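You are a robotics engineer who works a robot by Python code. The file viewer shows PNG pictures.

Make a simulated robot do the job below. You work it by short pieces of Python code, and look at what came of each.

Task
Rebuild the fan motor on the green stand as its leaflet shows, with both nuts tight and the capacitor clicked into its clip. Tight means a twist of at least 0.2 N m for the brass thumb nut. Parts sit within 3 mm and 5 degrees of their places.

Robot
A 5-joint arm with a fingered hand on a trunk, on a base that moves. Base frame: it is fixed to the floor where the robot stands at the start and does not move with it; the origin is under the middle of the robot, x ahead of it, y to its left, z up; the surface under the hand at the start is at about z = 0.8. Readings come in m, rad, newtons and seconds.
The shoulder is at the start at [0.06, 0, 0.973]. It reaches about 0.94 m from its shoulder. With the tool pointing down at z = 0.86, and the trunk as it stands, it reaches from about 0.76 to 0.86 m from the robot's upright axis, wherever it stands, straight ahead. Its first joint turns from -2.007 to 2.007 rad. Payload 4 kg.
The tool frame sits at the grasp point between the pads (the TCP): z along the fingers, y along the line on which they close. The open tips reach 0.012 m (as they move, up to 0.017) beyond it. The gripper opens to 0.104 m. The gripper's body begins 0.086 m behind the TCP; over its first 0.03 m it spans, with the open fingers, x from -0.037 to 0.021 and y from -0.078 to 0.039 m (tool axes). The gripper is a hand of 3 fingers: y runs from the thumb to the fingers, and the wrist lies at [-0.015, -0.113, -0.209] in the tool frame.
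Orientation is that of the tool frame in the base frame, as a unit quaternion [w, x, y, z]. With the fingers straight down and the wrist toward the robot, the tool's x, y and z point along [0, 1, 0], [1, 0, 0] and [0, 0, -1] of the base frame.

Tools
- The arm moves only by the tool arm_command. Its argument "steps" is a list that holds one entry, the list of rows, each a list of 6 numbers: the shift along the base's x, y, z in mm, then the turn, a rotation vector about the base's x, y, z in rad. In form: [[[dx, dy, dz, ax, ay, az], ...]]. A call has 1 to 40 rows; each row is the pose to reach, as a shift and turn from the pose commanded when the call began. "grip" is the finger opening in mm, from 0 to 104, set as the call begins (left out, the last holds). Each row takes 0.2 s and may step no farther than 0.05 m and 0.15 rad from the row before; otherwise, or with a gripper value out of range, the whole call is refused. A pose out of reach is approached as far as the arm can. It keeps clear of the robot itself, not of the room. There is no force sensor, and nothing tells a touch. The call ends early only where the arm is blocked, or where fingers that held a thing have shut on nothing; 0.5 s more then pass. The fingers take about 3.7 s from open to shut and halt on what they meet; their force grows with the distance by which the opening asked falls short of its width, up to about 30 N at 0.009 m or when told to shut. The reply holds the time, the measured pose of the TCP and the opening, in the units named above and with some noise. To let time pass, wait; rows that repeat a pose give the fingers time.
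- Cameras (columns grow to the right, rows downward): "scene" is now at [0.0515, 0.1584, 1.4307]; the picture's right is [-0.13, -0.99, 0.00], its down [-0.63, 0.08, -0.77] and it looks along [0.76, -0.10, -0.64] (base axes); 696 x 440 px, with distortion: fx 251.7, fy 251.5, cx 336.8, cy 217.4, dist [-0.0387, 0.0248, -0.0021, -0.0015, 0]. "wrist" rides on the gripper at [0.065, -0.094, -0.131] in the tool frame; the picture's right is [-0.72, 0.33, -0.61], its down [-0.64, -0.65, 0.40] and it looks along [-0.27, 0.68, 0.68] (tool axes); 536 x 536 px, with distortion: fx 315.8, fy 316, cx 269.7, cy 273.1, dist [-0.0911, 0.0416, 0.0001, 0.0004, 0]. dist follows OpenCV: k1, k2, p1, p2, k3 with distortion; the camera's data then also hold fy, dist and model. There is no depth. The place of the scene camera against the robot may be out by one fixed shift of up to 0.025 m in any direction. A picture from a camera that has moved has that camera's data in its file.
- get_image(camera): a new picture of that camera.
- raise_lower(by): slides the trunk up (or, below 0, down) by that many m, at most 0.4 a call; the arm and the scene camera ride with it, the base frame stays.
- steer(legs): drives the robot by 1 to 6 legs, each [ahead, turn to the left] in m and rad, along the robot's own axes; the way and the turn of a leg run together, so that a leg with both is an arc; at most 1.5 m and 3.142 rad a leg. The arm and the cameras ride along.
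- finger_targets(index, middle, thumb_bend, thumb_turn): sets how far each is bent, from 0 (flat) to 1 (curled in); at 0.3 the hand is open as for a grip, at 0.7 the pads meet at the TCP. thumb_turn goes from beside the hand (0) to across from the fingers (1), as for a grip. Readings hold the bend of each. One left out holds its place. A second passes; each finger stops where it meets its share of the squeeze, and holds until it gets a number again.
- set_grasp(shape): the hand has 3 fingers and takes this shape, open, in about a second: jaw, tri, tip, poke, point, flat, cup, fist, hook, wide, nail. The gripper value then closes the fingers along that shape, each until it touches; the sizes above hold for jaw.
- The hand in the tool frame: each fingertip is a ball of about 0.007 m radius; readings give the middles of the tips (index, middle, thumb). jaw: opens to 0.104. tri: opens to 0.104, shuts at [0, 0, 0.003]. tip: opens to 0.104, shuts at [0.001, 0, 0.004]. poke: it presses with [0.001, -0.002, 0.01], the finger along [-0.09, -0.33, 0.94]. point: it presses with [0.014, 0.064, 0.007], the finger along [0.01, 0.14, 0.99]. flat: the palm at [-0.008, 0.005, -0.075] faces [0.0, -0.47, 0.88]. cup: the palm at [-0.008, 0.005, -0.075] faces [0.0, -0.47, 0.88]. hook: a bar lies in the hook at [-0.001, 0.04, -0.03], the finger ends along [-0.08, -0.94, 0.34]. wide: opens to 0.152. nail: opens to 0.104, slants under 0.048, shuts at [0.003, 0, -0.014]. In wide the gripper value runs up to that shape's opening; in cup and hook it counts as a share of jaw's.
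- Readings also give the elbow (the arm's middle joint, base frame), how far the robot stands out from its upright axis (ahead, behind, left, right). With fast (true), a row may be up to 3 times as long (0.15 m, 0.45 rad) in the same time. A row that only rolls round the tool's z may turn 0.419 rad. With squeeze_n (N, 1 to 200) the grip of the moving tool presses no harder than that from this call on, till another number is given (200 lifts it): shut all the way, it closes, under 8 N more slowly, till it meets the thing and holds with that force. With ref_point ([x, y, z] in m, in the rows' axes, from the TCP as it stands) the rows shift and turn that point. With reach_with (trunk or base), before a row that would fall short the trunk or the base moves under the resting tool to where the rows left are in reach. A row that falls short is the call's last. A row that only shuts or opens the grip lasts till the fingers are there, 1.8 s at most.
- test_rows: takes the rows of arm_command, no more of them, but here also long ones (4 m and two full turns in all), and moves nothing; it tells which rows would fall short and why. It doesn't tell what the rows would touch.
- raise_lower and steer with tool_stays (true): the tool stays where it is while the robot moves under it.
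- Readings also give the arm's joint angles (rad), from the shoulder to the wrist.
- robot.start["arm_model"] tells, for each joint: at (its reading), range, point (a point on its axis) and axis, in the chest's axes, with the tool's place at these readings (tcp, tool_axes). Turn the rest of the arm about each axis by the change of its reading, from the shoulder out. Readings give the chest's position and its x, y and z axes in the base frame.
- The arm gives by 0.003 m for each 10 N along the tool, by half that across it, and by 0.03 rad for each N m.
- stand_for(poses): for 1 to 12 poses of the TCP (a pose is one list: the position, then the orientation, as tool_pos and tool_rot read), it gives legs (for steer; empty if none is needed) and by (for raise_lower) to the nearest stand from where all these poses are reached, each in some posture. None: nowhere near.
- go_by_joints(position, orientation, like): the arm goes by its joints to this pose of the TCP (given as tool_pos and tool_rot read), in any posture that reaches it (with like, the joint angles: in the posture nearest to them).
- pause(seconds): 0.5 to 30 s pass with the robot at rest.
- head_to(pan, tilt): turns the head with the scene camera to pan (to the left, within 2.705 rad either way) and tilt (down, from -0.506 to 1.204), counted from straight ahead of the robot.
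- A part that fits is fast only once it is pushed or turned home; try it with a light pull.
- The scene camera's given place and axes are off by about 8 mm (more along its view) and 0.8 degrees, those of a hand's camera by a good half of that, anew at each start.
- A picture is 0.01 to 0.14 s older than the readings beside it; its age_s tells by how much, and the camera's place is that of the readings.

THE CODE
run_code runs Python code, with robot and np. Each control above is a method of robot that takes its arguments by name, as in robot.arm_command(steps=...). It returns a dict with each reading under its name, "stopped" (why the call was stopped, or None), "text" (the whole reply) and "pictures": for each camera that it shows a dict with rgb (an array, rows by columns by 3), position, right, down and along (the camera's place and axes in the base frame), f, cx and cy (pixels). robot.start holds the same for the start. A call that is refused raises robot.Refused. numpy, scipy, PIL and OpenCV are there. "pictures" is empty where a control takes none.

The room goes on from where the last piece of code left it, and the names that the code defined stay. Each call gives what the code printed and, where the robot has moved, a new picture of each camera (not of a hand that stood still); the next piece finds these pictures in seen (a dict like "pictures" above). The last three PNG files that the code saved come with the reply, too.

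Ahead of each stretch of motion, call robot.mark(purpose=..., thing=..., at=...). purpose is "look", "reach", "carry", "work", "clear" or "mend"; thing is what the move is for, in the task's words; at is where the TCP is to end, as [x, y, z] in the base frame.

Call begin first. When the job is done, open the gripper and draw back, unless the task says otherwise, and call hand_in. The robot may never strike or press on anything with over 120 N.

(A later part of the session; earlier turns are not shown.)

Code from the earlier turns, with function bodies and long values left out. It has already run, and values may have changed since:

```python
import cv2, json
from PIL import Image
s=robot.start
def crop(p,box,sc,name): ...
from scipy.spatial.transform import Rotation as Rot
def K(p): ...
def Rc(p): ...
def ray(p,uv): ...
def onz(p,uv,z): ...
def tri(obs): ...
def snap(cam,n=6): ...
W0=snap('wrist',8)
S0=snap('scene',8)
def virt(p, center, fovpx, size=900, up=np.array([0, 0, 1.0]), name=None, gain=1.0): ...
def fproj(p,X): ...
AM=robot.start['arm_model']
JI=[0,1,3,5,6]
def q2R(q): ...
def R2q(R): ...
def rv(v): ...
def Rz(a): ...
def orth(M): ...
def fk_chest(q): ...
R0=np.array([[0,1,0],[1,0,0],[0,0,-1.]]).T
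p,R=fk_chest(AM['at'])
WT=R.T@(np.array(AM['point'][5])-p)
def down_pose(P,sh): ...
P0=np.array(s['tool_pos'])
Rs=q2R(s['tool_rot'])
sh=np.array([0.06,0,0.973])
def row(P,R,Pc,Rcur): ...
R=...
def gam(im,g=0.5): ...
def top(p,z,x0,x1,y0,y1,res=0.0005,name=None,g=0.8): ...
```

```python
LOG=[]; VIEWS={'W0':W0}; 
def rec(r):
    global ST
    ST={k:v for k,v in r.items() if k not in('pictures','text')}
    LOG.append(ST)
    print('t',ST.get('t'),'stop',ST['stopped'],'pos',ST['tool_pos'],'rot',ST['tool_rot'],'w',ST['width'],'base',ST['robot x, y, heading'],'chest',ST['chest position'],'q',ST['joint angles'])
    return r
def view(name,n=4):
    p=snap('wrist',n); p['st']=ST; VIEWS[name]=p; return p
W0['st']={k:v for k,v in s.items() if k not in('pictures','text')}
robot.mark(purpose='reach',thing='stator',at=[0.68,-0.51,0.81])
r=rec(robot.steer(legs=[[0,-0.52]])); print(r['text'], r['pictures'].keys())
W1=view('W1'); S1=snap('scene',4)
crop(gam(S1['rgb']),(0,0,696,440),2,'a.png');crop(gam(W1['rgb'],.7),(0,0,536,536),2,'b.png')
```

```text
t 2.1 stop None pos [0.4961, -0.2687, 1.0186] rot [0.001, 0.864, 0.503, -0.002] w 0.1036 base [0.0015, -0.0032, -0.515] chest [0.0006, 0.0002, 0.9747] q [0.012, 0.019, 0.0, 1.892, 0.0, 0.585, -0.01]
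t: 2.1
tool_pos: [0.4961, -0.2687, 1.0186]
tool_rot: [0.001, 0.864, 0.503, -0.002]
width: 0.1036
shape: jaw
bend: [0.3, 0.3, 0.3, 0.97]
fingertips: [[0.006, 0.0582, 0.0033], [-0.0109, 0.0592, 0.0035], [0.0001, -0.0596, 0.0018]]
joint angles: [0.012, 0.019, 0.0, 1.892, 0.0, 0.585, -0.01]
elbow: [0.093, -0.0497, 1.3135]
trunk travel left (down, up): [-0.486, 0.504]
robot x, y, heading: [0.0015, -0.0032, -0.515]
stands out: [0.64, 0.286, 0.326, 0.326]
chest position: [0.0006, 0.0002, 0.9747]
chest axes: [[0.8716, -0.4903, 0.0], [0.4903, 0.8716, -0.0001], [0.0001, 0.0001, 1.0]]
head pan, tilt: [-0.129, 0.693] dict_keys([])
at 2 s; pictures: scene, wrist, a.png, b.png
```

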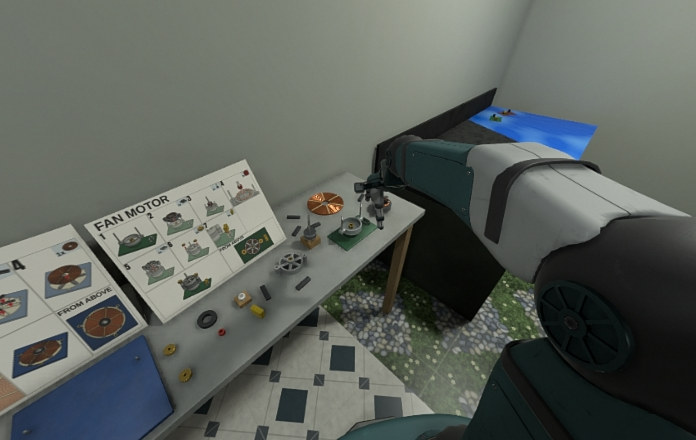

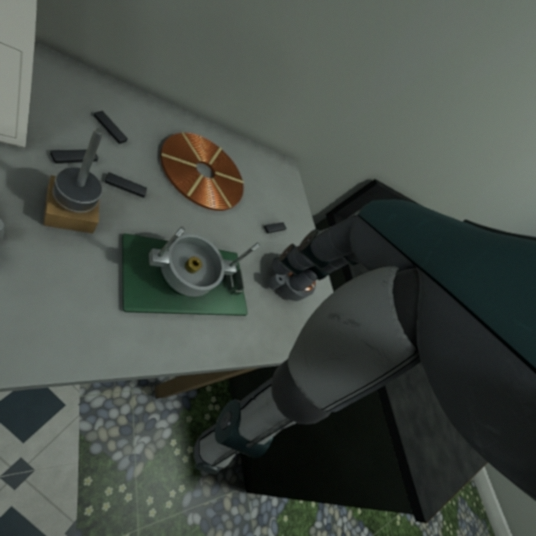

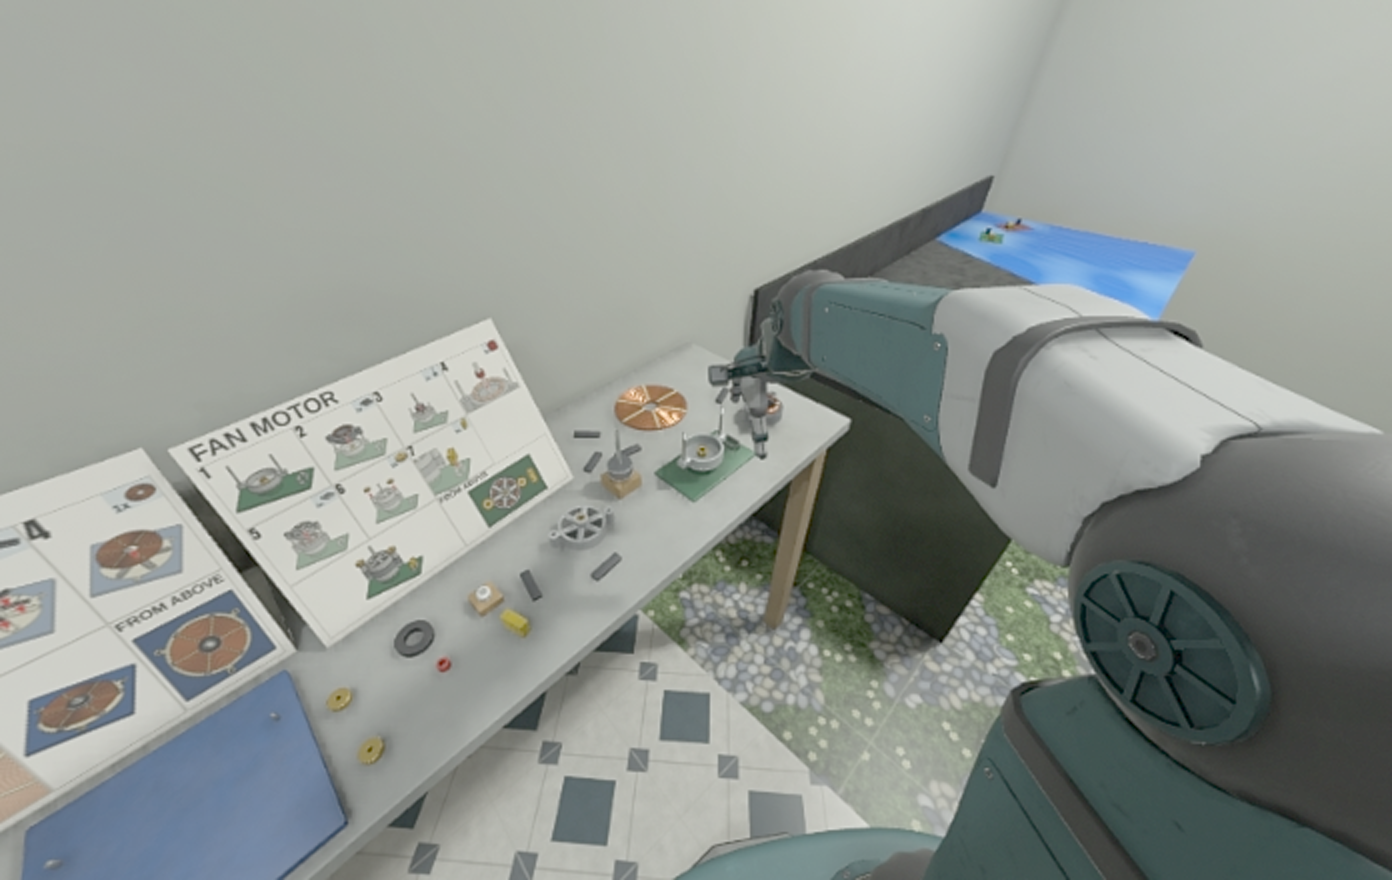

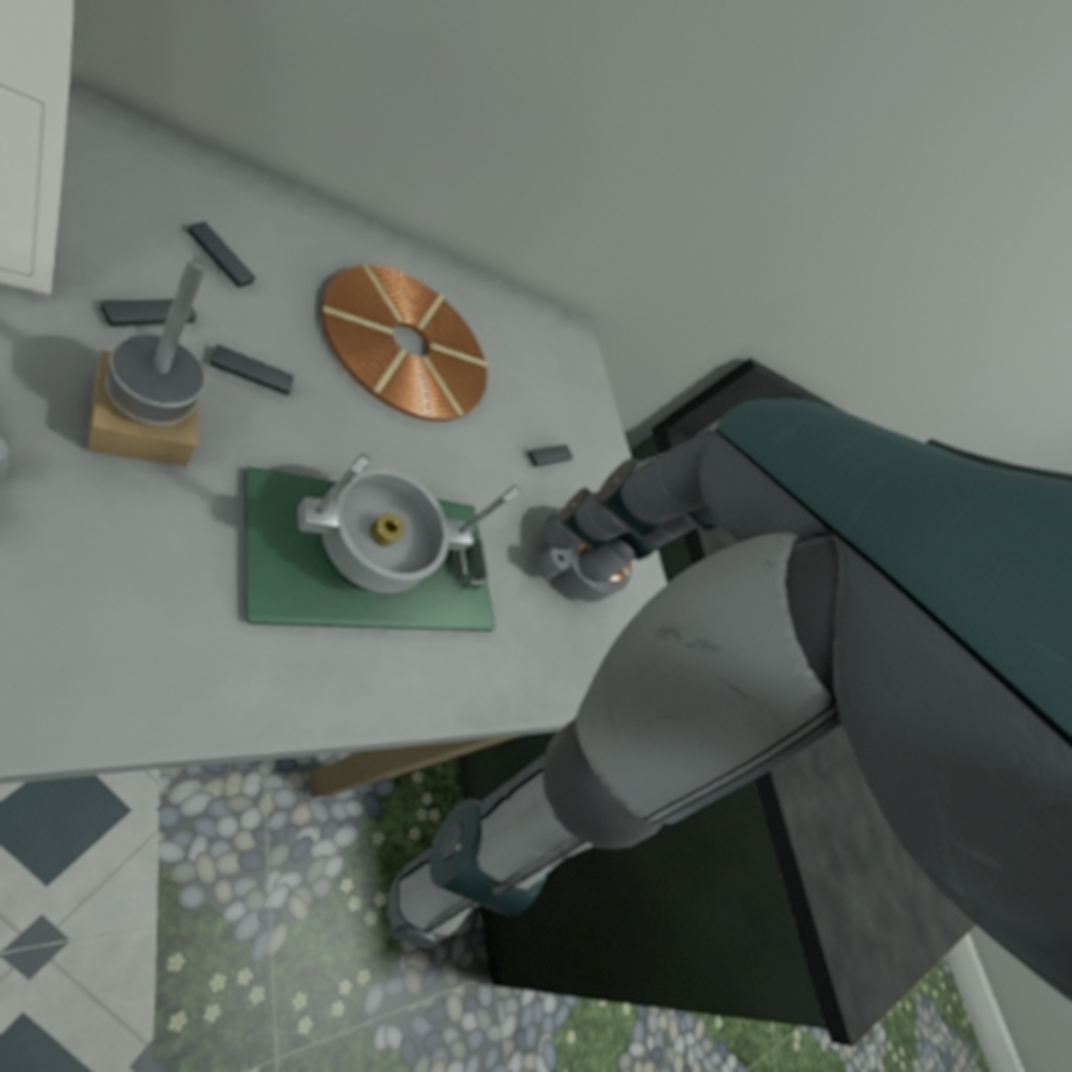

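```python
TA=np.radians(7.5); U=np.array([np.cos(TA),np.sin(TA),0]);V=np.array([-np.sin(TA),np.cos(TA),0])
def uv(P): return np.round([P[:2]@U[:2],P[:2]@V[:2]],4)
c=onz(S1,(470.5,320.5),0);print('cab',c,uv(c)); c=onz(W1,(247,491),0);print(c,uv(c))
a=virt(W1,(200,268),170,1200,name='a.png',gain=1.6)
b=virt(W0,(385,465),130,1100,gain=1.6)
print(W1['position'],W1['along'])
```

```text
cab [ 0.2389 -0.9798  0.    ] [ 0.109  -1.0026]
[ 0.2558 -0.9453  0.    ] [ 0.1303 -0.9706]
[ 0.4477 -0.1647  1.1493] [ 0.4596 -0.5745 -0.6773]
at 2 s; pictures: a.png
```

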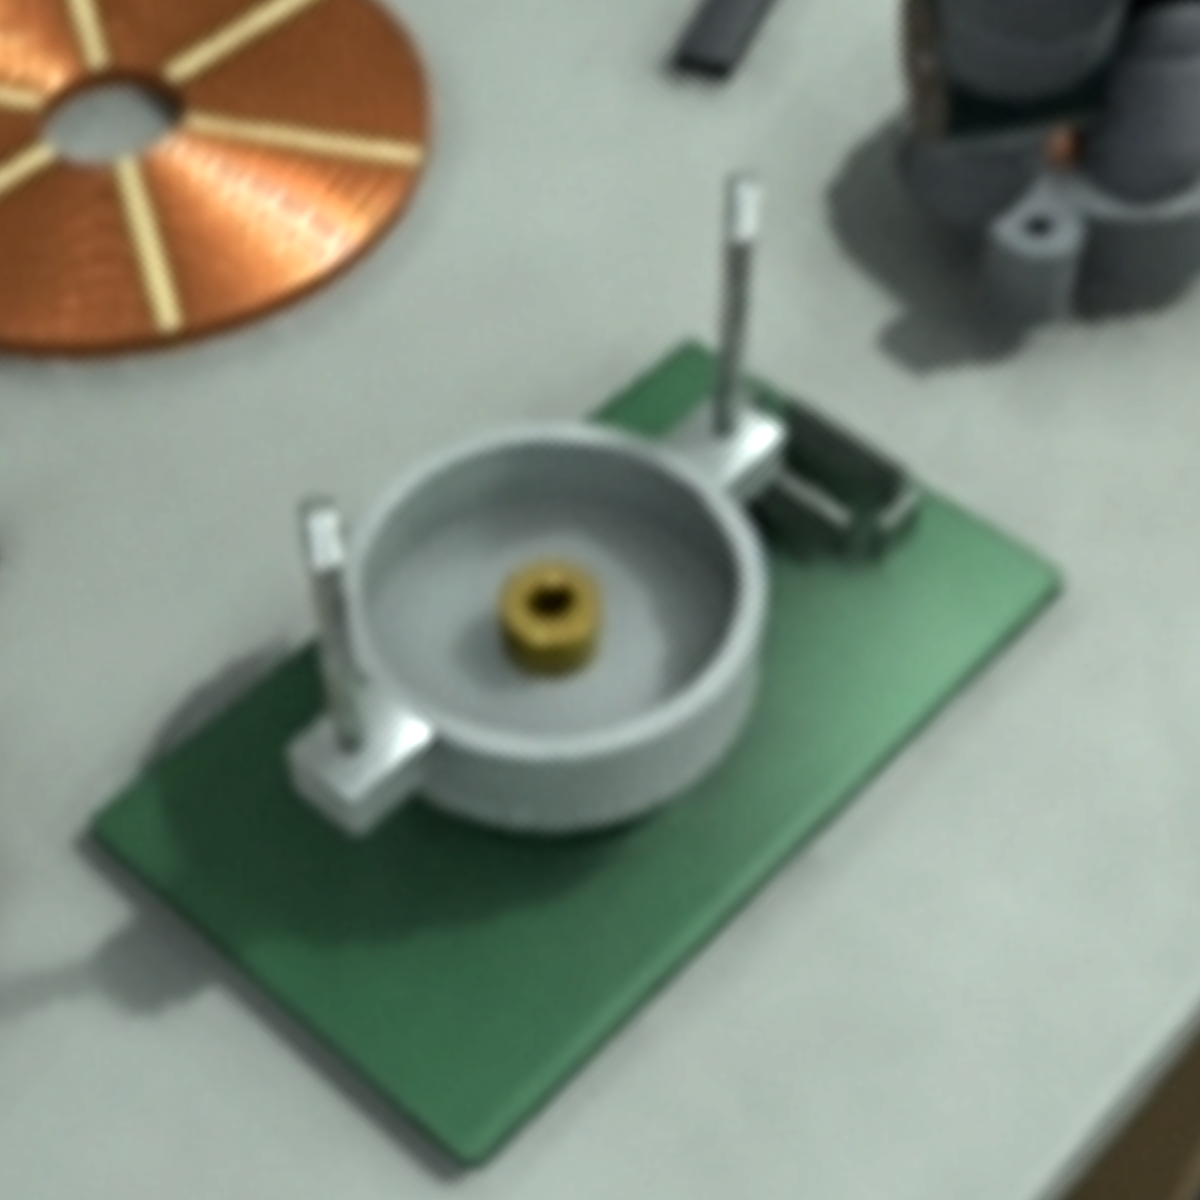

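```python
OBS={}  # name -> list of (viewname, native uv)
def nat(q,vn,uvv): return fproj(VIEWS[vn],q['position']+ray(q,uvv))[0]
def add(q,vn,d):
    for k,v_ in d.items(): OBS.setdefault(k,{})[vn]=nat(q,vn,v_)
add(a,'W1',dict(sLt=(318,503),sRt=(745,180),sLb=(350,745),sRb=(724,432),bush=(551,600),cFL=(470,1157),cFR=(1064,577),earL=(1039,226)))
add(b,'W0',dict(sLt=(427,487),sRt=(562,232),sLb=(435,768),sRb=(560,492),bush=(504,644),cFL=(672,1088),cFR=(822,571),earL=(656,338)))
for k,o in OBS.items(): print(k,tri([(VIEWS[n],u_) for n,u_ in o.items()]))
```

```text
sLt (array([ 0.6293, -0.2611,  0.9136]), [array([ 0.3, -0.7]), array([-0.4,  0.5])])
sRt (array([ 0.6412, -0.3503,  0.9154]), [array([ 0.4, -1. ]), array([-0.6,  0.7])])
sLb (array([ 0.6289, -0.26  ,  0.8555]), [array([ 0.2, -0.6]), array([-0.3,  0.5])])
sRb (array([ 0.6414, -0.3496,  0.8569]), [array([ 0.3, -0.7]), array([-0.4,  0.5])])
bush (array([ 0.6351, -0.3055,  0.8501]), [array([ 0.2, -0.6]), array([-0.3,  0.5])])
cFL (array([ 0.577 , -0.2426,  0.8132]), [array([ 0.1, -0.3]), array([-0.1,  0.2])])
cFR (array([ 0.5995, -0.402 ,  0.815 ]), [array([ 0.2, -0.7]), array([-0.3,  0.6])])
earL (array([ 0.6573, -0.4501,  0.8365]), [array([ 0.3, -0.7]), array([-0.4,  0.6])])
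at 2 s; pictures: none, as the robot has not moved
```

```python
def chest(st): return np.array(st['chest position']),orth(np.array(st['chest axes']).T)
def fk(st):
    c,C=chest(st);p,R=fk_chest(st['joint angles']);return c+C@p,C@R
def rep(n):
    p=VIEWS[n];st=p['st'];P=np.array(st['tool_pos']);R=q2R(st['tool_rot']);c,C=chest(st);Pf,Rf=fk(st)
    print(n,'cam in tool',R.T@(p['position']-P),Rot.from_matrix(R.T@Rc(p)).as_rotvec(),'tool in chest',C.T@(P-c),'meas-fk',P-Pf,Rot.from_matrix(R@Rf.T).as_rotvec())
for n in VIEWS: rep(n)
for i in range(3):
    p=robot.get_image(camera='wrist')['pictures']['wrist'];print(p['position'],p['along'],p['age_s'])
print(seen['wrist']['position'],seen['scene']['position'],S1['position'])
```

```text
W0 cam in tool [ 0.064  -0.0944 -0.134 ] [-0.6804  0.8362  2.3471] tool in chest [0.5637 0.0093 0.044 ] meas-fk [-0.0003  0.0007 -0.0023] [ 0.0004 -0.0002  0.0013]
W1 cam in tool [ 0.066  -0.0935 -0.131 ] [-0.6798  0.8352  2.3443] tool in chest [0.5637 0.0086 0.0439] meas-fk [-0.0003  0.0001 -0.0023] [ 0.0014 -0.0007  0.0002]
[ 0.4477 -0.1647  1.1493] [ 0.4596 -0.5745 -0.6773] 0.046
[ 0.4477 -0.1647  1.1493] [ 0.4596 -0.5745 -0.6773] 0.046
[ 0.4477 -0.1647  1.1493] [ 0.4596 -0.5745 -0.6773] 0.046
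[ 0.4477 -0.1647  1.1493] [0.1226 0.1129 1.4307] [0.1226 0.1129 1.4307]
at 2 s; pictures: none, as the robot has not moved
```

```python
def shoulder(st=None):
    c,C=chest(st or ST); return c+C@np.array([0.06,0,0])
def cur(): return fk(ST)
def wrap(a): return (a+np.pi)%(2*np.pi)-np.pi
def dense(wps,step=0.04,ease=True,P0=None,astep=0.12):
    # tool-down path through waypoints, interpolated in cylinder coords round the shoulder
    sh=shoulder();P0=cur()[0] if P0 is None else P0
    cyl=lambda P:np.array([np.hypot(*(np.array(P[:2])-sh[:2])),np.arctan2(P[1]-sh[1],P[0]-sh[0]),P[2]])
    C=[cyl(P0)]+[cyl(w) for w in wps];pts=[]
    for a_,b_ in zip(C[:-1],C[1:]):
        for t in np.linspace(0,1,101)[:-1]: pts.append(a_+(b_-a_)*t)
    pts=np.array(pts+[C[-1]]);X=np.stack([sh[0]+pts[:,0]*np.cos(pts[:,1]),sh[1]+pts[:,0]*np.sin(pts[:,1]),pts[:,2]],1)
    L=np.r_[0,np.cumsum(np.linalg.norm(np.diff(X,axis=0),axis=1))]
    n=max(1,int(np.ceil(L[-1]/step)))
    w=np.ones(n)
    if ease and n>=2: w=np.r_[0.35,0.7,np.ones(n-2),0.65,0.3]
    ss=np.cumsum(w)/w.sum()*L[-1]
    Q=np.stack([np.interp(ss,L,X[:,i]) for i in range(3)],1)
    return [(q,down_pose(q,sh)[0]) for q in Q]
def send(poses,test=False,**kw):
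    Pc,Rcur=cur()
    rows=[[float(x) for x in row(P,R,Pc,Rcur)] for P,R in poses]
    if test: return print(robot.test_rows(steps=[rows])['text'])
    r=rec(robot.arm_command(steps=[rows],**kw))
    Pn,Rn=cur();print('  err',(Pn-poses[-1][0])*1000,Rot.from_matrix(Rn@poses[-1][1].T).as_rotvec(),'bend',ST['bend'])
    return r
sh=shoulder();az=np.radians(42)
tgt=np.array([sh[0]+0.5*np.cos(az),sh[1]+0.5*np.sin(az),1.0])
pp=dense([tgt],0.045);send(pp,test=True)
r=send(pp); print(r['text'][:200]); view('W2');rep('W2')
```

```text
every row is in reach
fingertips at the last pose, as now bent (base frame): [[0.464, 0.347, 0.995], [0.476, 0.335, 0.994], [0.379, 0.267, 0.996]]
t 5.9 stop None pos [0.4254, 0.3052, 0.9993] rot [0.001, 0.418, 0.908, -0.002] w 0.1038 base [0.0015, -0.0032, -0.513] chest [0.0006, 0.0003, 0.9747] q [-1.213, 0.024, 0.0, 1.943, 0.0, 0.529, -0.007]
  err [ 1.2621 -0.4741  1.4245] [-0.0034 -0.0026  0.0035] bend [0.3, 0.3, 0.3, 0.97]
t: 5.9
tool_pos: [0.4254, 0.3052, 0.9993]
tool_rot: [0.001, 0.418, 0.908, -0.002]
width: 0.1038
shape: jaw
bend: [0.3, 0.3, 0.3, 0.97]
fingertips: [[0.006, 0.0582, 0.0033], [-0.0109, 0.0592, 0.0035], 
W2 cam in tool [ 0.0652 -0.0944 -0.1318] [-0.6795  0.838   2.3456] tool in chest [0.2209 0.474  0.0247] meas-fk [-0.0003  0.0003 -0.0021] [-0.0011  0.0024  0.0016]
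at 6 s; pictures: scene, wrist
```

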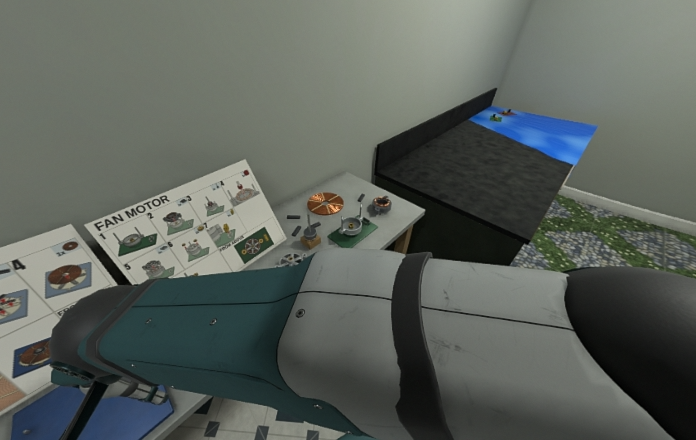

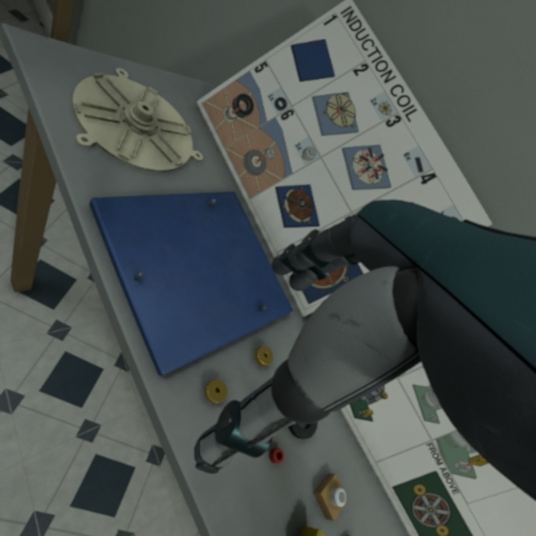

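```python
S2=snap('scene',4)
r=rec(robot.steer(legs=[[0,-0.935]])); view('W3');rep('W3')
r=rec(robot.steer(legs=[[0.355,0]])); view('W4');rep('W4'); S4=snap('scene',4)
print(uv(shoulder()),np.degrees(np.arctan2(ST['chest axes'][0][1],ST['chest axes'][0][0])))
crop(gam(VIEWS['W3']['rgb'],.7),(0,0,536,536),2,'a.png');crop(gam(VIEWS['W4']['rgb'],.7),(0,0,536,536),2,'b.png')
```

```text
t 8.7 stop None pos [0.499, -0.1582, 1.0006] rot [-0.001, 0.785, 0.619, 0.0] w 0.1038 base [-0.0021, -0.0004, -1.442] chest [0.0007, 0.0002, 0.9746] q [-1.213, 0.024, 0.0, 1.943, 0.0, 0.531, 0.002]
W3 cam in tool [ 0.0627 -0.0944 -0.1316] [-0.6756  0.8362  2.3427] tool in chest [0.2196 0.4745 0.0261] meas-fk [ 0.0007  0.0014 -0.0006] [ 0.     -0.0007 -0.0016]
t 11.1 stop None pos [0.5424, -0.5147, 0.9988] rot [0.0, 0.786, 0.618, -0.001] w 0.1038 base [0.043, -0.3561, -1.446] chest [0.0445, -0.3544, 0.9747] q [-1.215, 0.024, 0.0, 1.943, 0.0, 0.531, 0.002]
W4 cam in tool [ 0.0635 -0.0951 -0.1324] [-0.6744  0.8361  2.3435] tool in chest [0.2199 0.4746 0.0241] meas-fk [ 0.0006  0.0002 -0.0026] [-0.0025 -0.0003 -0.003 ]
[-0.0027 -0.4172] -82.99224723854404
at 11 s; pictures: scene, wrist, a.png, b.png
```

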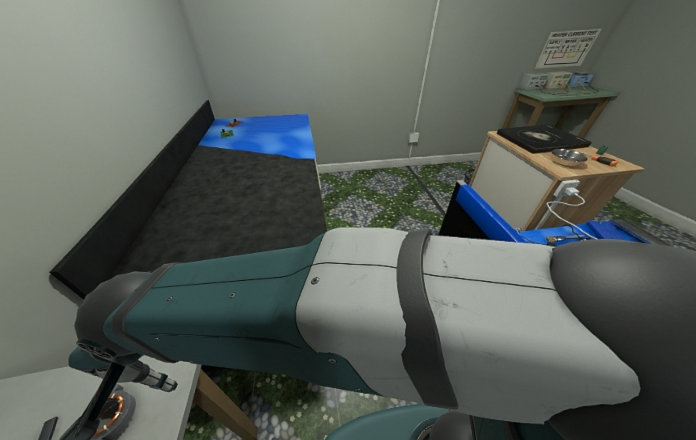

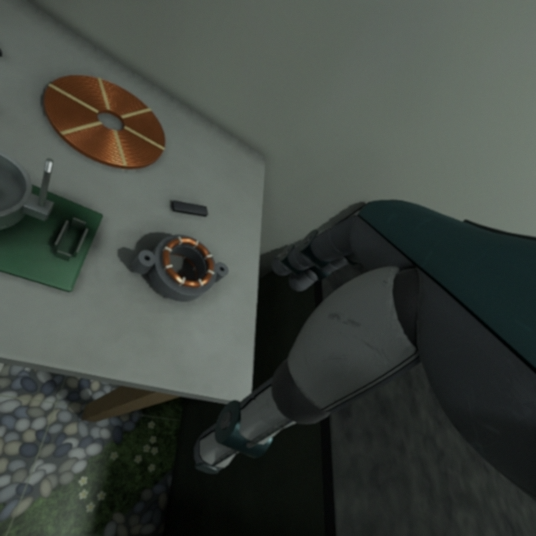

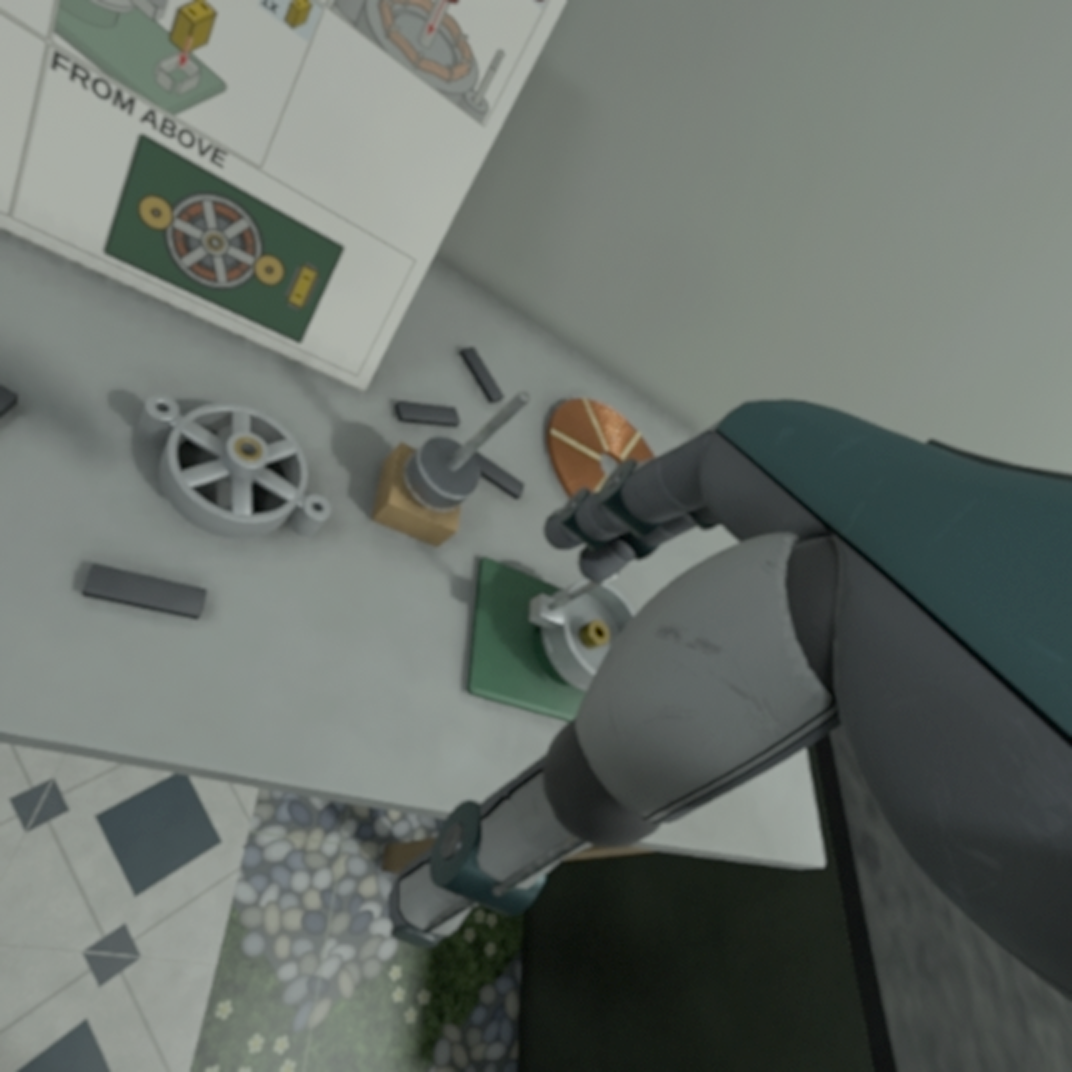

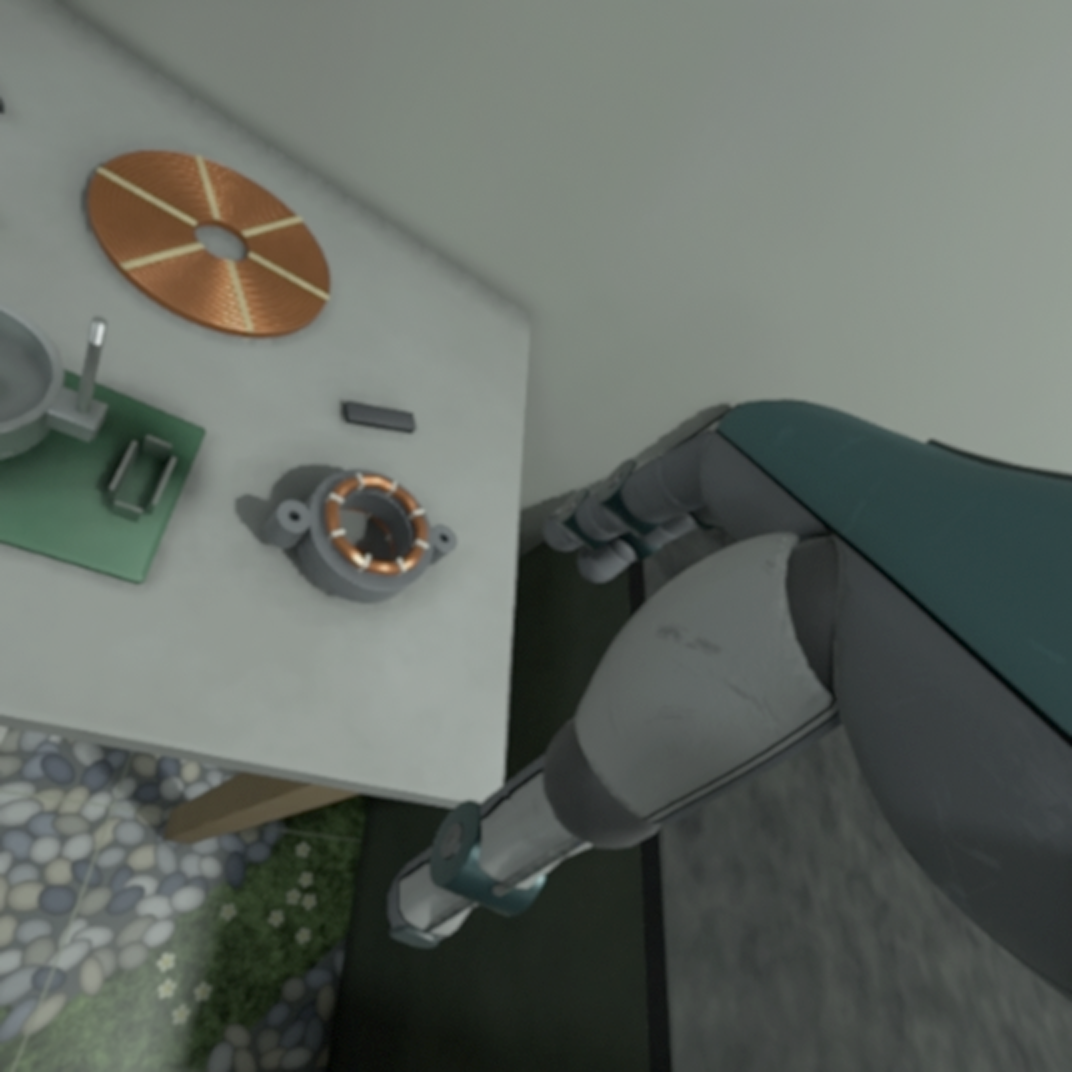

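```python
W3=VIEWS['W3'];W4=VIEWS['W4'];W2=VIEWS['W2']
a=virt(W4,(130,230),240,1400,name='a.png',gain=1.6)
b=virt(W3,(255,275),200,1400,name='b.png',gain=1.6)
c=virt(W1,(160,185),270,1400,name='c.png',gain=1.6)
```

```text
at 11 s; pictures: a.png, b.png, c.png
```

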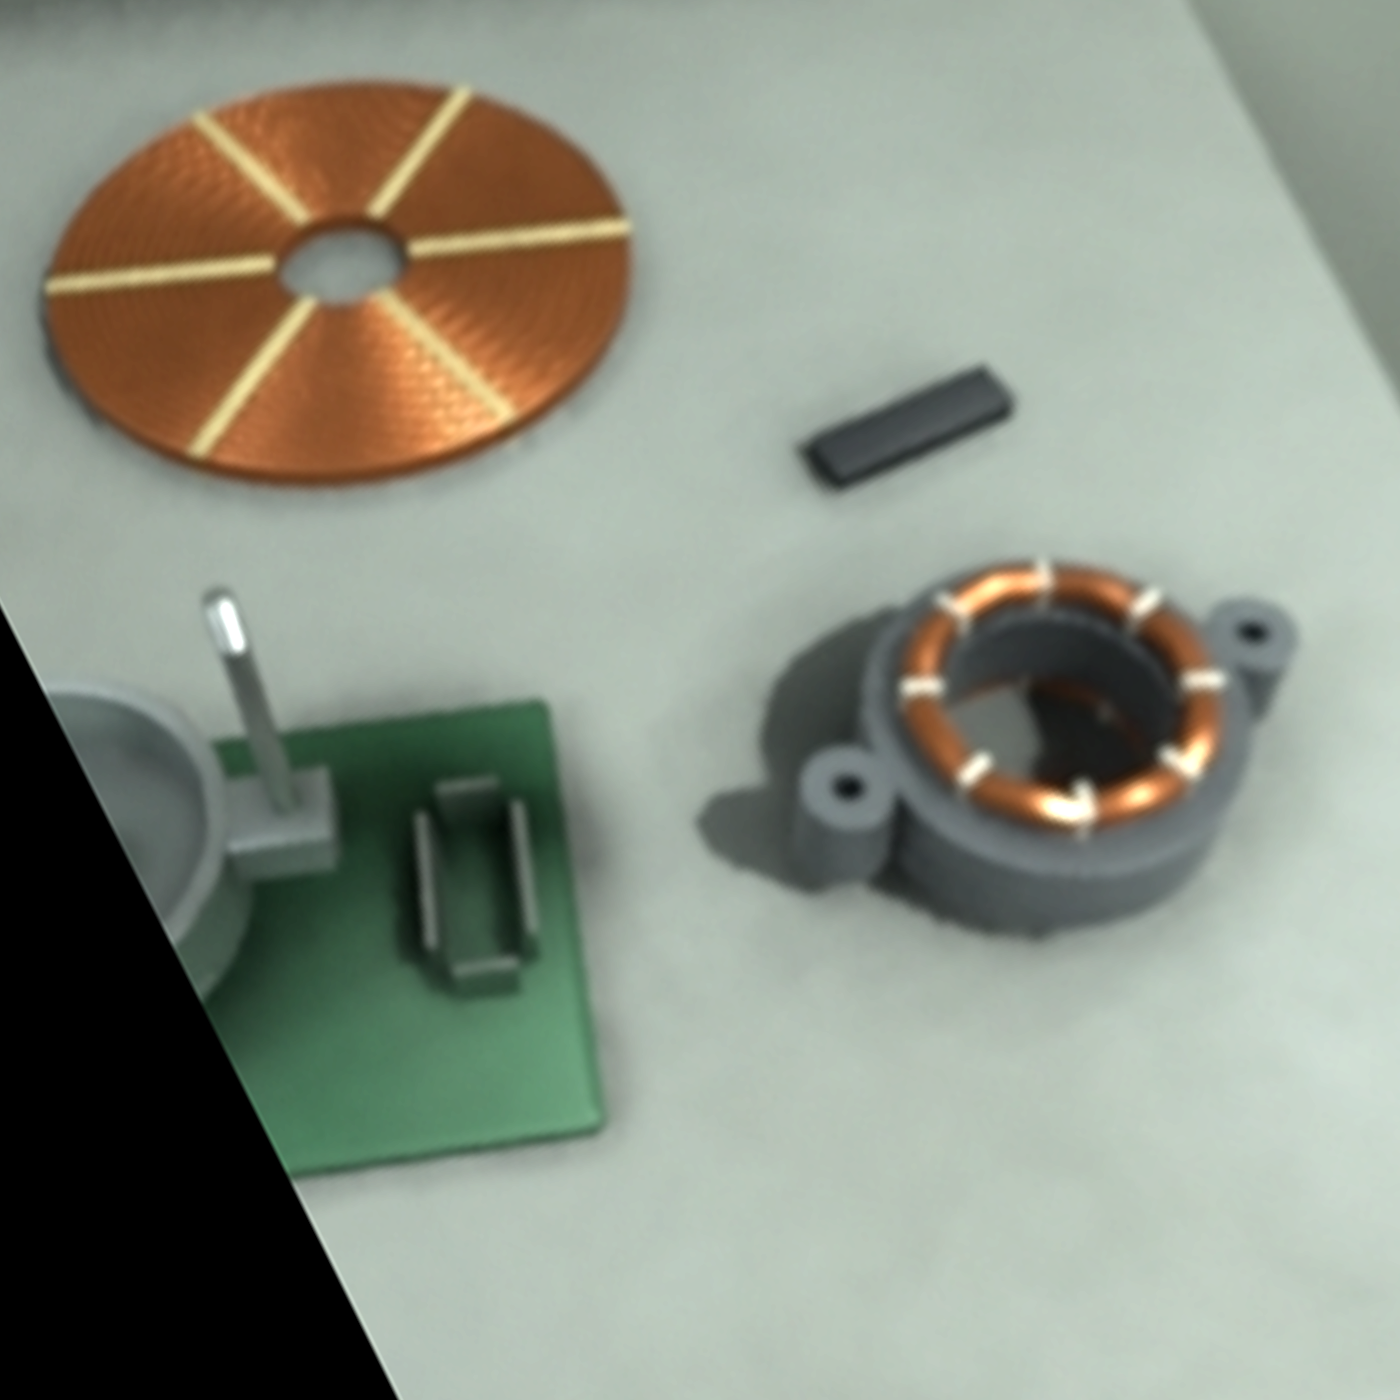

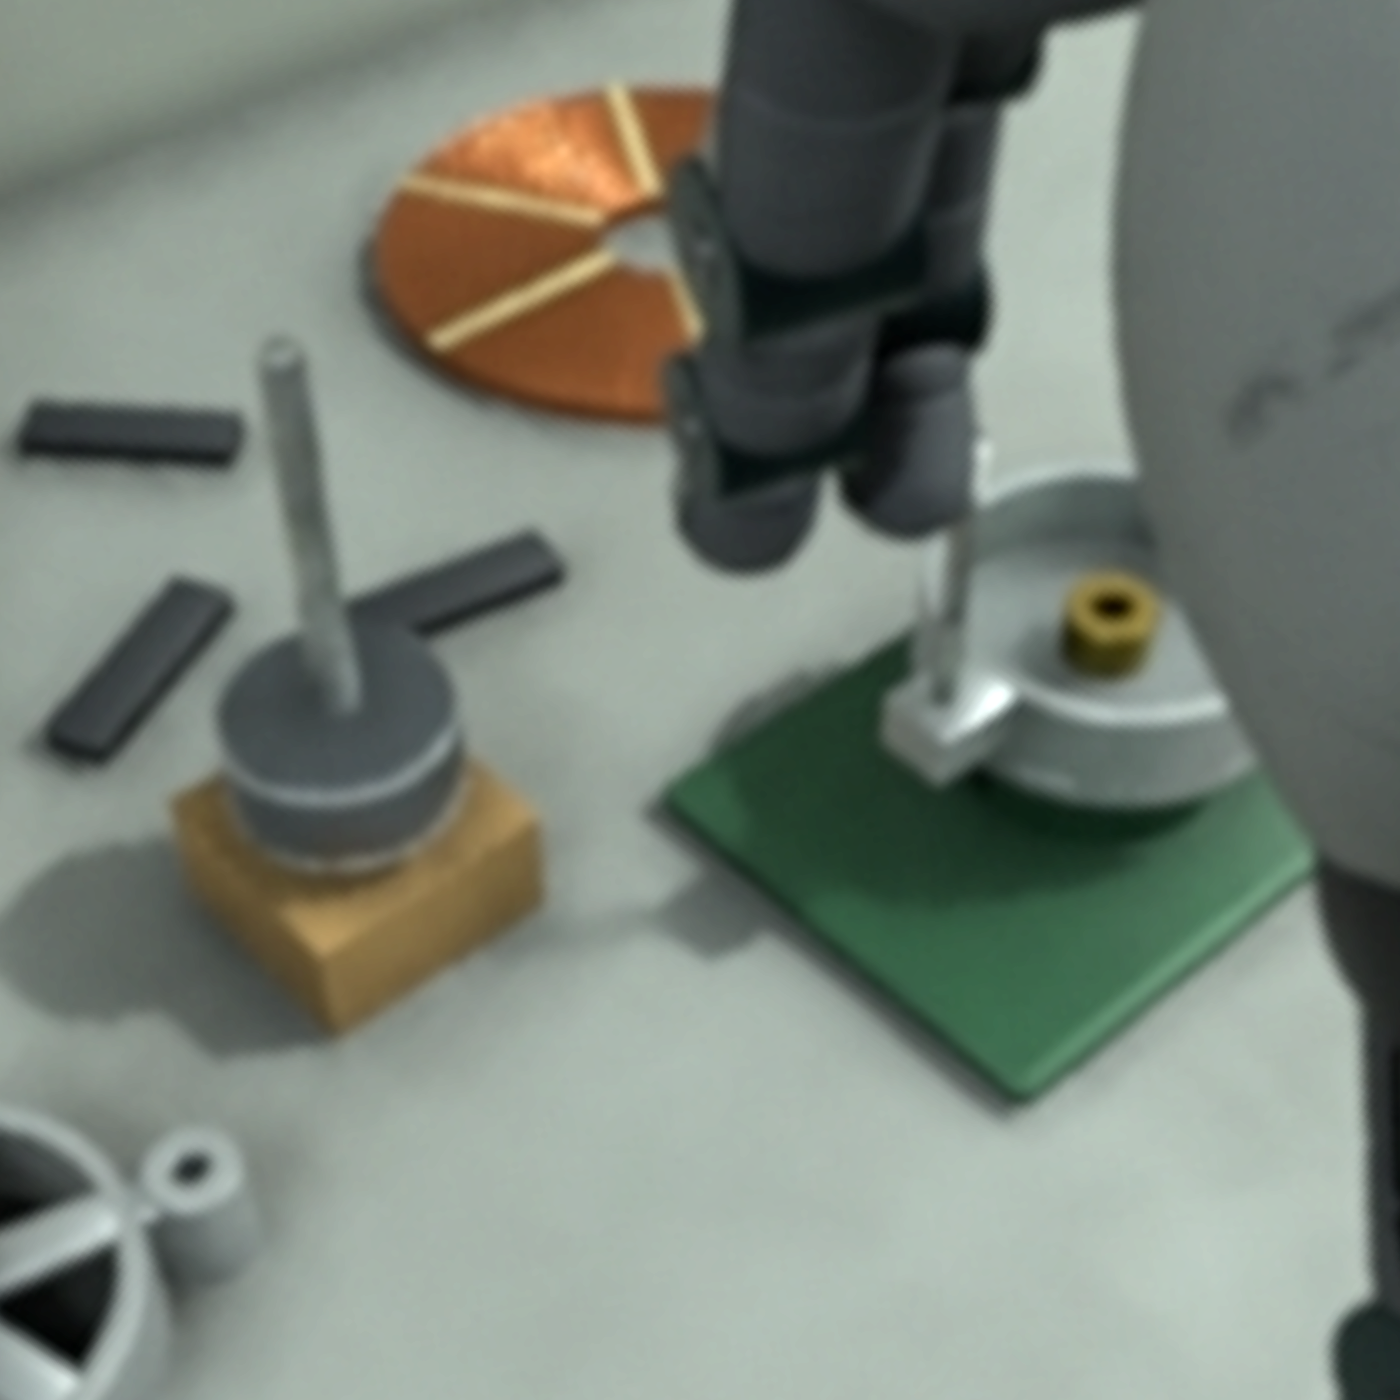

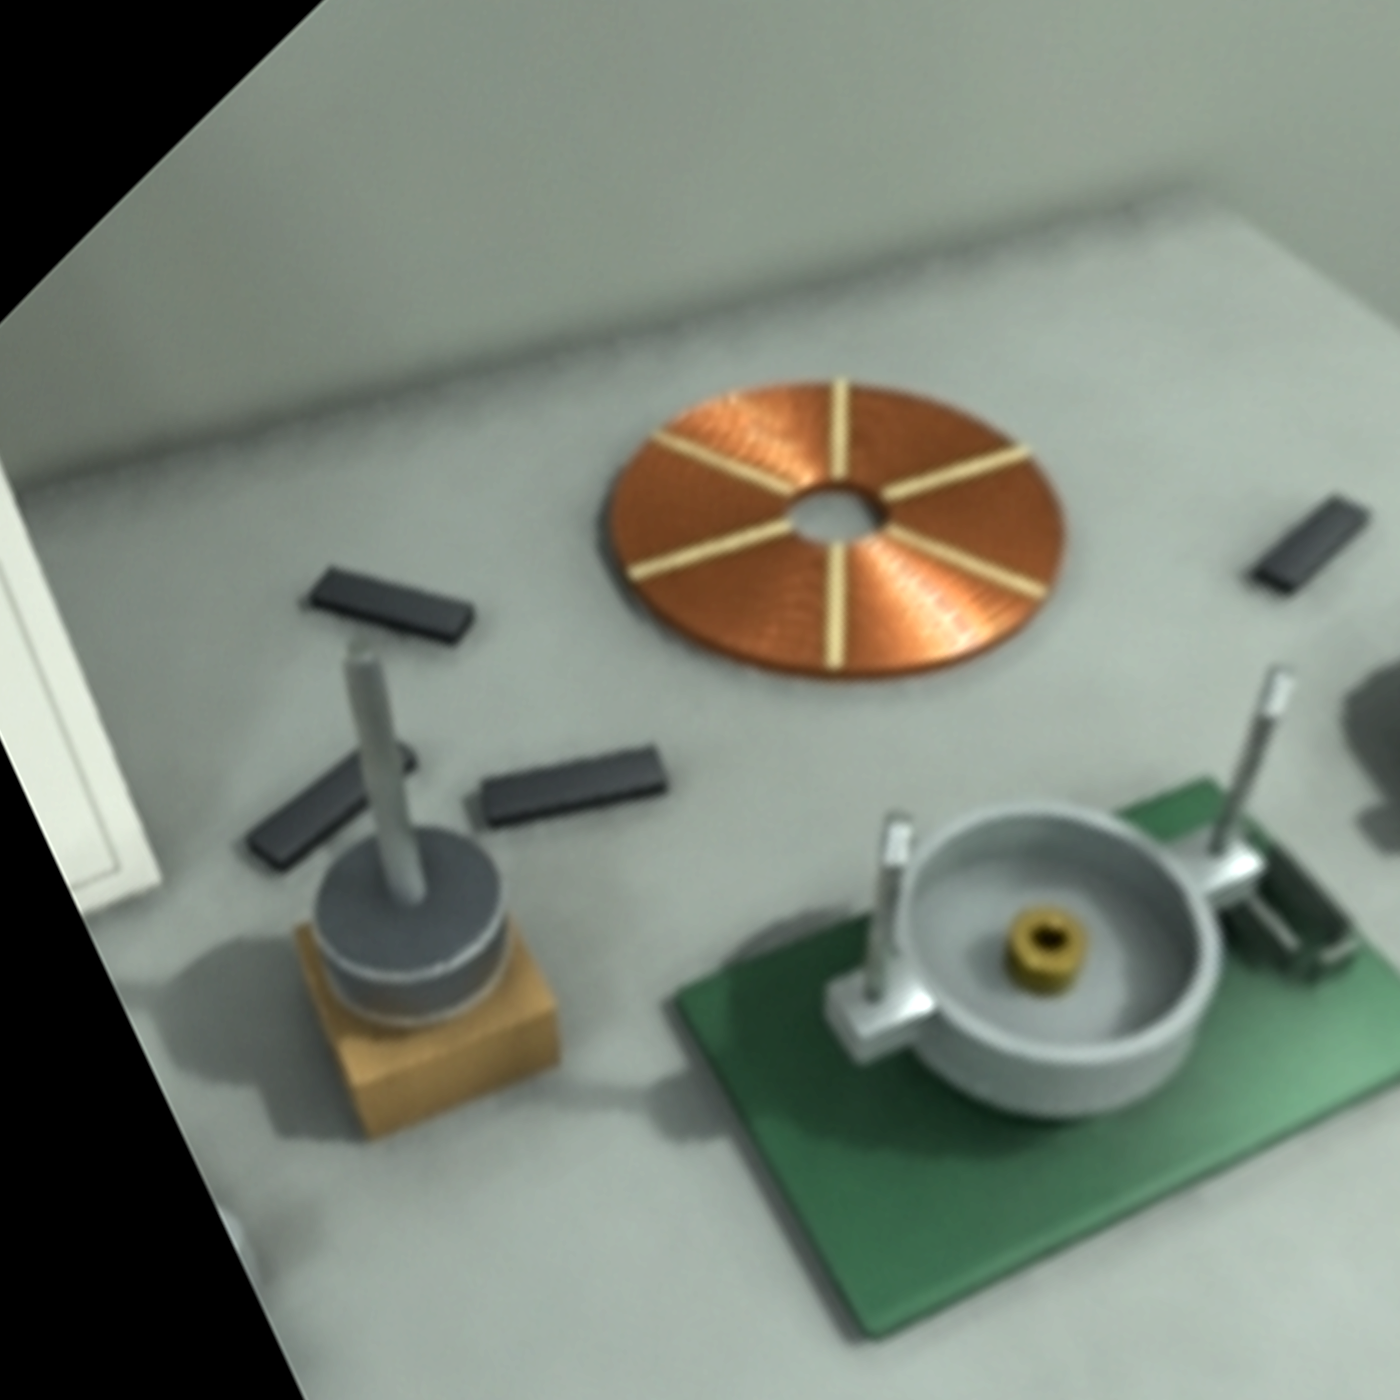

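```python
add(a,'W4',dict(kA=(467,90),kB=(632,227),kC=(512,416),kD=(194,456),kE=(47,287),kF=(196,115),sRt=(219,601),sRb=(286,802),earL=(847,788),earR=(1253,632),cFR=(604,1126),cBR=(546,699),bar1=(912,424)))
add(b,'W3',dict(kA=(616,86),kF=(398,182),kE=(431,346),bush=(1112,606),sLb=(944,700),cFL=(1019,1098),cBL=(665,793),rotT=(282,352),rotB=(340,700),blk=(325,948),cvR=(193,1168),bar2=(136,427)))
add(c,'W1',dict(kA=(842,381),kB=(1029,451),kC=(1044,594),kD=(835,668),kE=(630,575),kF=(654,434),cBL=(678,997),cBR=(1211,777),rotT=(361,655),rotB=(408,892),blk=(356,1083),bar1=(1314,541),bar2=(394,601)))
FT=[(np.array([0.006,0.0582,0.0033]),nat(b,'W3',(745,505))),(np.array([-0.0109,0.0592,0.0035]),nat(b,'W3',(905,472)))]
HM=np.zeros((536,536),np.uint8)
cv2.fillPoly(HM,[np.array([(185,470),(185,430),(225,390),(270,360),(300,300),(262,280),(270,245),(370,190),(536,215),(536,536),(470,500),(410,400),(310,435),(270,465),(210,485)])],1)
def toolpose(st):
    Pf,Rf=fk(st);Pf=Pf+np.array([0,0.0003,-0.002]);P=np.array(st['tool_pos']);R=q2R(st['tool_rot'])
    return Pf+0.25*(P-Pf), rv(0.2*Rot.from_matrix(R@Rf.T).as_rotvec())@Rf
M0t=np.mean([toolpose(p['st'])[1].T@(p['position']-toolpose(p['st'])[0]) for p in VIEWS.values()],0)
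M0R=orth(np.mean([toolpose(p['st'])[1].T@Rc(p) for p in VIEWS.values()],0));print(M0t)
MT=np.zeros(6);DV={}
def cam(n,mt=None,dv=None):
    p=VIEWS[n];mt=MT if mt is None else mt;dv=DV.get(n,np.zeros(6)) if dv is None else dv
    if 'tp' not in p: p['tp']=toolpose(p['st'])
    P,R=p['tp'];P=P+dv[:3];R=rv(dv[3:])@R
    C=R@rv(mt[3:])@M0R;q=dict(p);q.update(position=P+R@(M0t+mt[:3]),right=C[:,0],down=C[:,1],along=C[:,2],P=P,R=R);return q
def camtool(n='W0',mt=None):
    mt=MT if mt is None else mt;C=rv(mt[3:])@M0R;q=dict(VIEWS[n]);q.update(position=M0t+mt[:3],right=C[:,0],down=C[:,1],along=C[:,2]);return q
ims=[top(cam(n),0,-0.1,0.8,-0.9,0.3,0.002) for n in('W0','W1','W3','W4')]
Image.fromarray(np.vstack([np.hstack(ims[:2]),np.hstack(ims[2:])])).save('a.png')
for k,o in OBS.items():
    if len(o)>1: print(k,tri([(cam(n),u_) for n,u_ in o.items()]))
for X,u_ in FT: print(fproj(camtool(),X),u_)
print(fproj(camtool(),[0.0001,-0.0596,0.0018]))
crop(gam(W0['rgb'],.6),(180,390,290,490),10,'b.png')
```

```text
[ 0.0645 -0.0943 -0.1322]
sLt (array([ 0.6321, -0.2637,  0.9096]), [array([ 0.2, -0.4]), array([-0.2,  0.3])])
sRt (array([ 0.6452, -0.3567,  0.9092]), [array([ 0.4, -0. ]), array([-0.9,  0.7]), array([ 0.7, -1.5])])
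sLb (array([ 0.6313, -0.2627,  0.8509]), [array([ 0.5, -0.3]), array([-0.1,  0.5]), array([-0.4, -0.3])])
sRb (array([ 0.6455, -0.3561,  0.8495]), [array([ 0.6, -0.1]), array([-0.7,  0.4]), array([ 0.1, -0.8])])
bush (array([ 0.638 , -0.3092,  0.8451]), [array([ 0.3, -0.5]), array([-0.1,  0.4]), array([-0.3, -0.1])])
cFL (array([ 0.5784, -0.2442,  0.8082]), [array([-0.3, -0.3]), array([-0.6,  0.3]), array([ 0.7, -0.1])])
cFR (array([ 0.6032, -0.4124,  0.804 ]), [array([0.9, 0.1]), array([-1.1,  0.8]), array([ 0.5, -1.9])])
earL (array([ 0.6623, -0.4602,  0.8276]), [array([ 0.4, -0.1]), array([-0.7,  0.6]), array([ 0.4, -1. ])])
kA (array([ 0.914 , -0.3668,  0.8045]), [array([ 0. , -0.3]), array([-0.3,  0.1]), array([0.3, 0.1])])
kB (array([ 0.857 , -0.4148,  0.8022]), [array([ 0., -0.]), array([-0.,  0.])])
kC (array([ 0.7861, -0.3862,  0.803 ]), [array([-0.,  0.]), array([ 0., -0.])])
kD (array([ 0.773 , -0.3102,  0.8041]), [array([ 0.1, -0.2]), array([-0.1,  0.2])])
kE (array([ 0.8326, -0.263 ,  0.8046]), [array([ 0. , -0.4]), array([-0.3,  0.1]), array([0.3, 0.2])])
kF (array([ 0.9032, -0.2911,  0.8045]), [array([ 0.1, -0.2]), array([-0.2,  0.2]), array([ 0.1, -0. ])])
cBR (array([ 0.7014, -0.3979,  0.8019]), [array([ 0. , -0.1]), array([-0. ,  0.1])])
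bar1 (array([ 0.7856, -0.4849,  0.8003]), [array([ 0.1, -0.2]), array([-0.1,  0.1])])
cBL (array([ 0.6708, -0.2293,  0.8098]), [array([-0.1,  0.3]), array([-0. , -0.4])])
rotT (array([ 0.6847, -0.1708,  0.9313]), [array([-0.1,  0.3]), array([-0. , -0.3])])
rotB (array([ 0.6841, -0.1706,  0.8575]), [array([ 0., -0.]), array([0. , 0.1])])
blk (array([ 0.6555, -0.1504,  0.8319]), [array([-0. ,  0.2]), array([-0. , -0.2])])
bar2 (array([ 0.8366, -0.1877,  0.8098]), [array([ 0. , -0.1]), array([0. , 0.2])])
[[282.7532 262.2503]] [281.5255 264.4963]
[[300.3736 277.4402]] [298.239 280.575]
[[212.4919 442.9115]]
at 11 s; pictures: a.png, b.png
```

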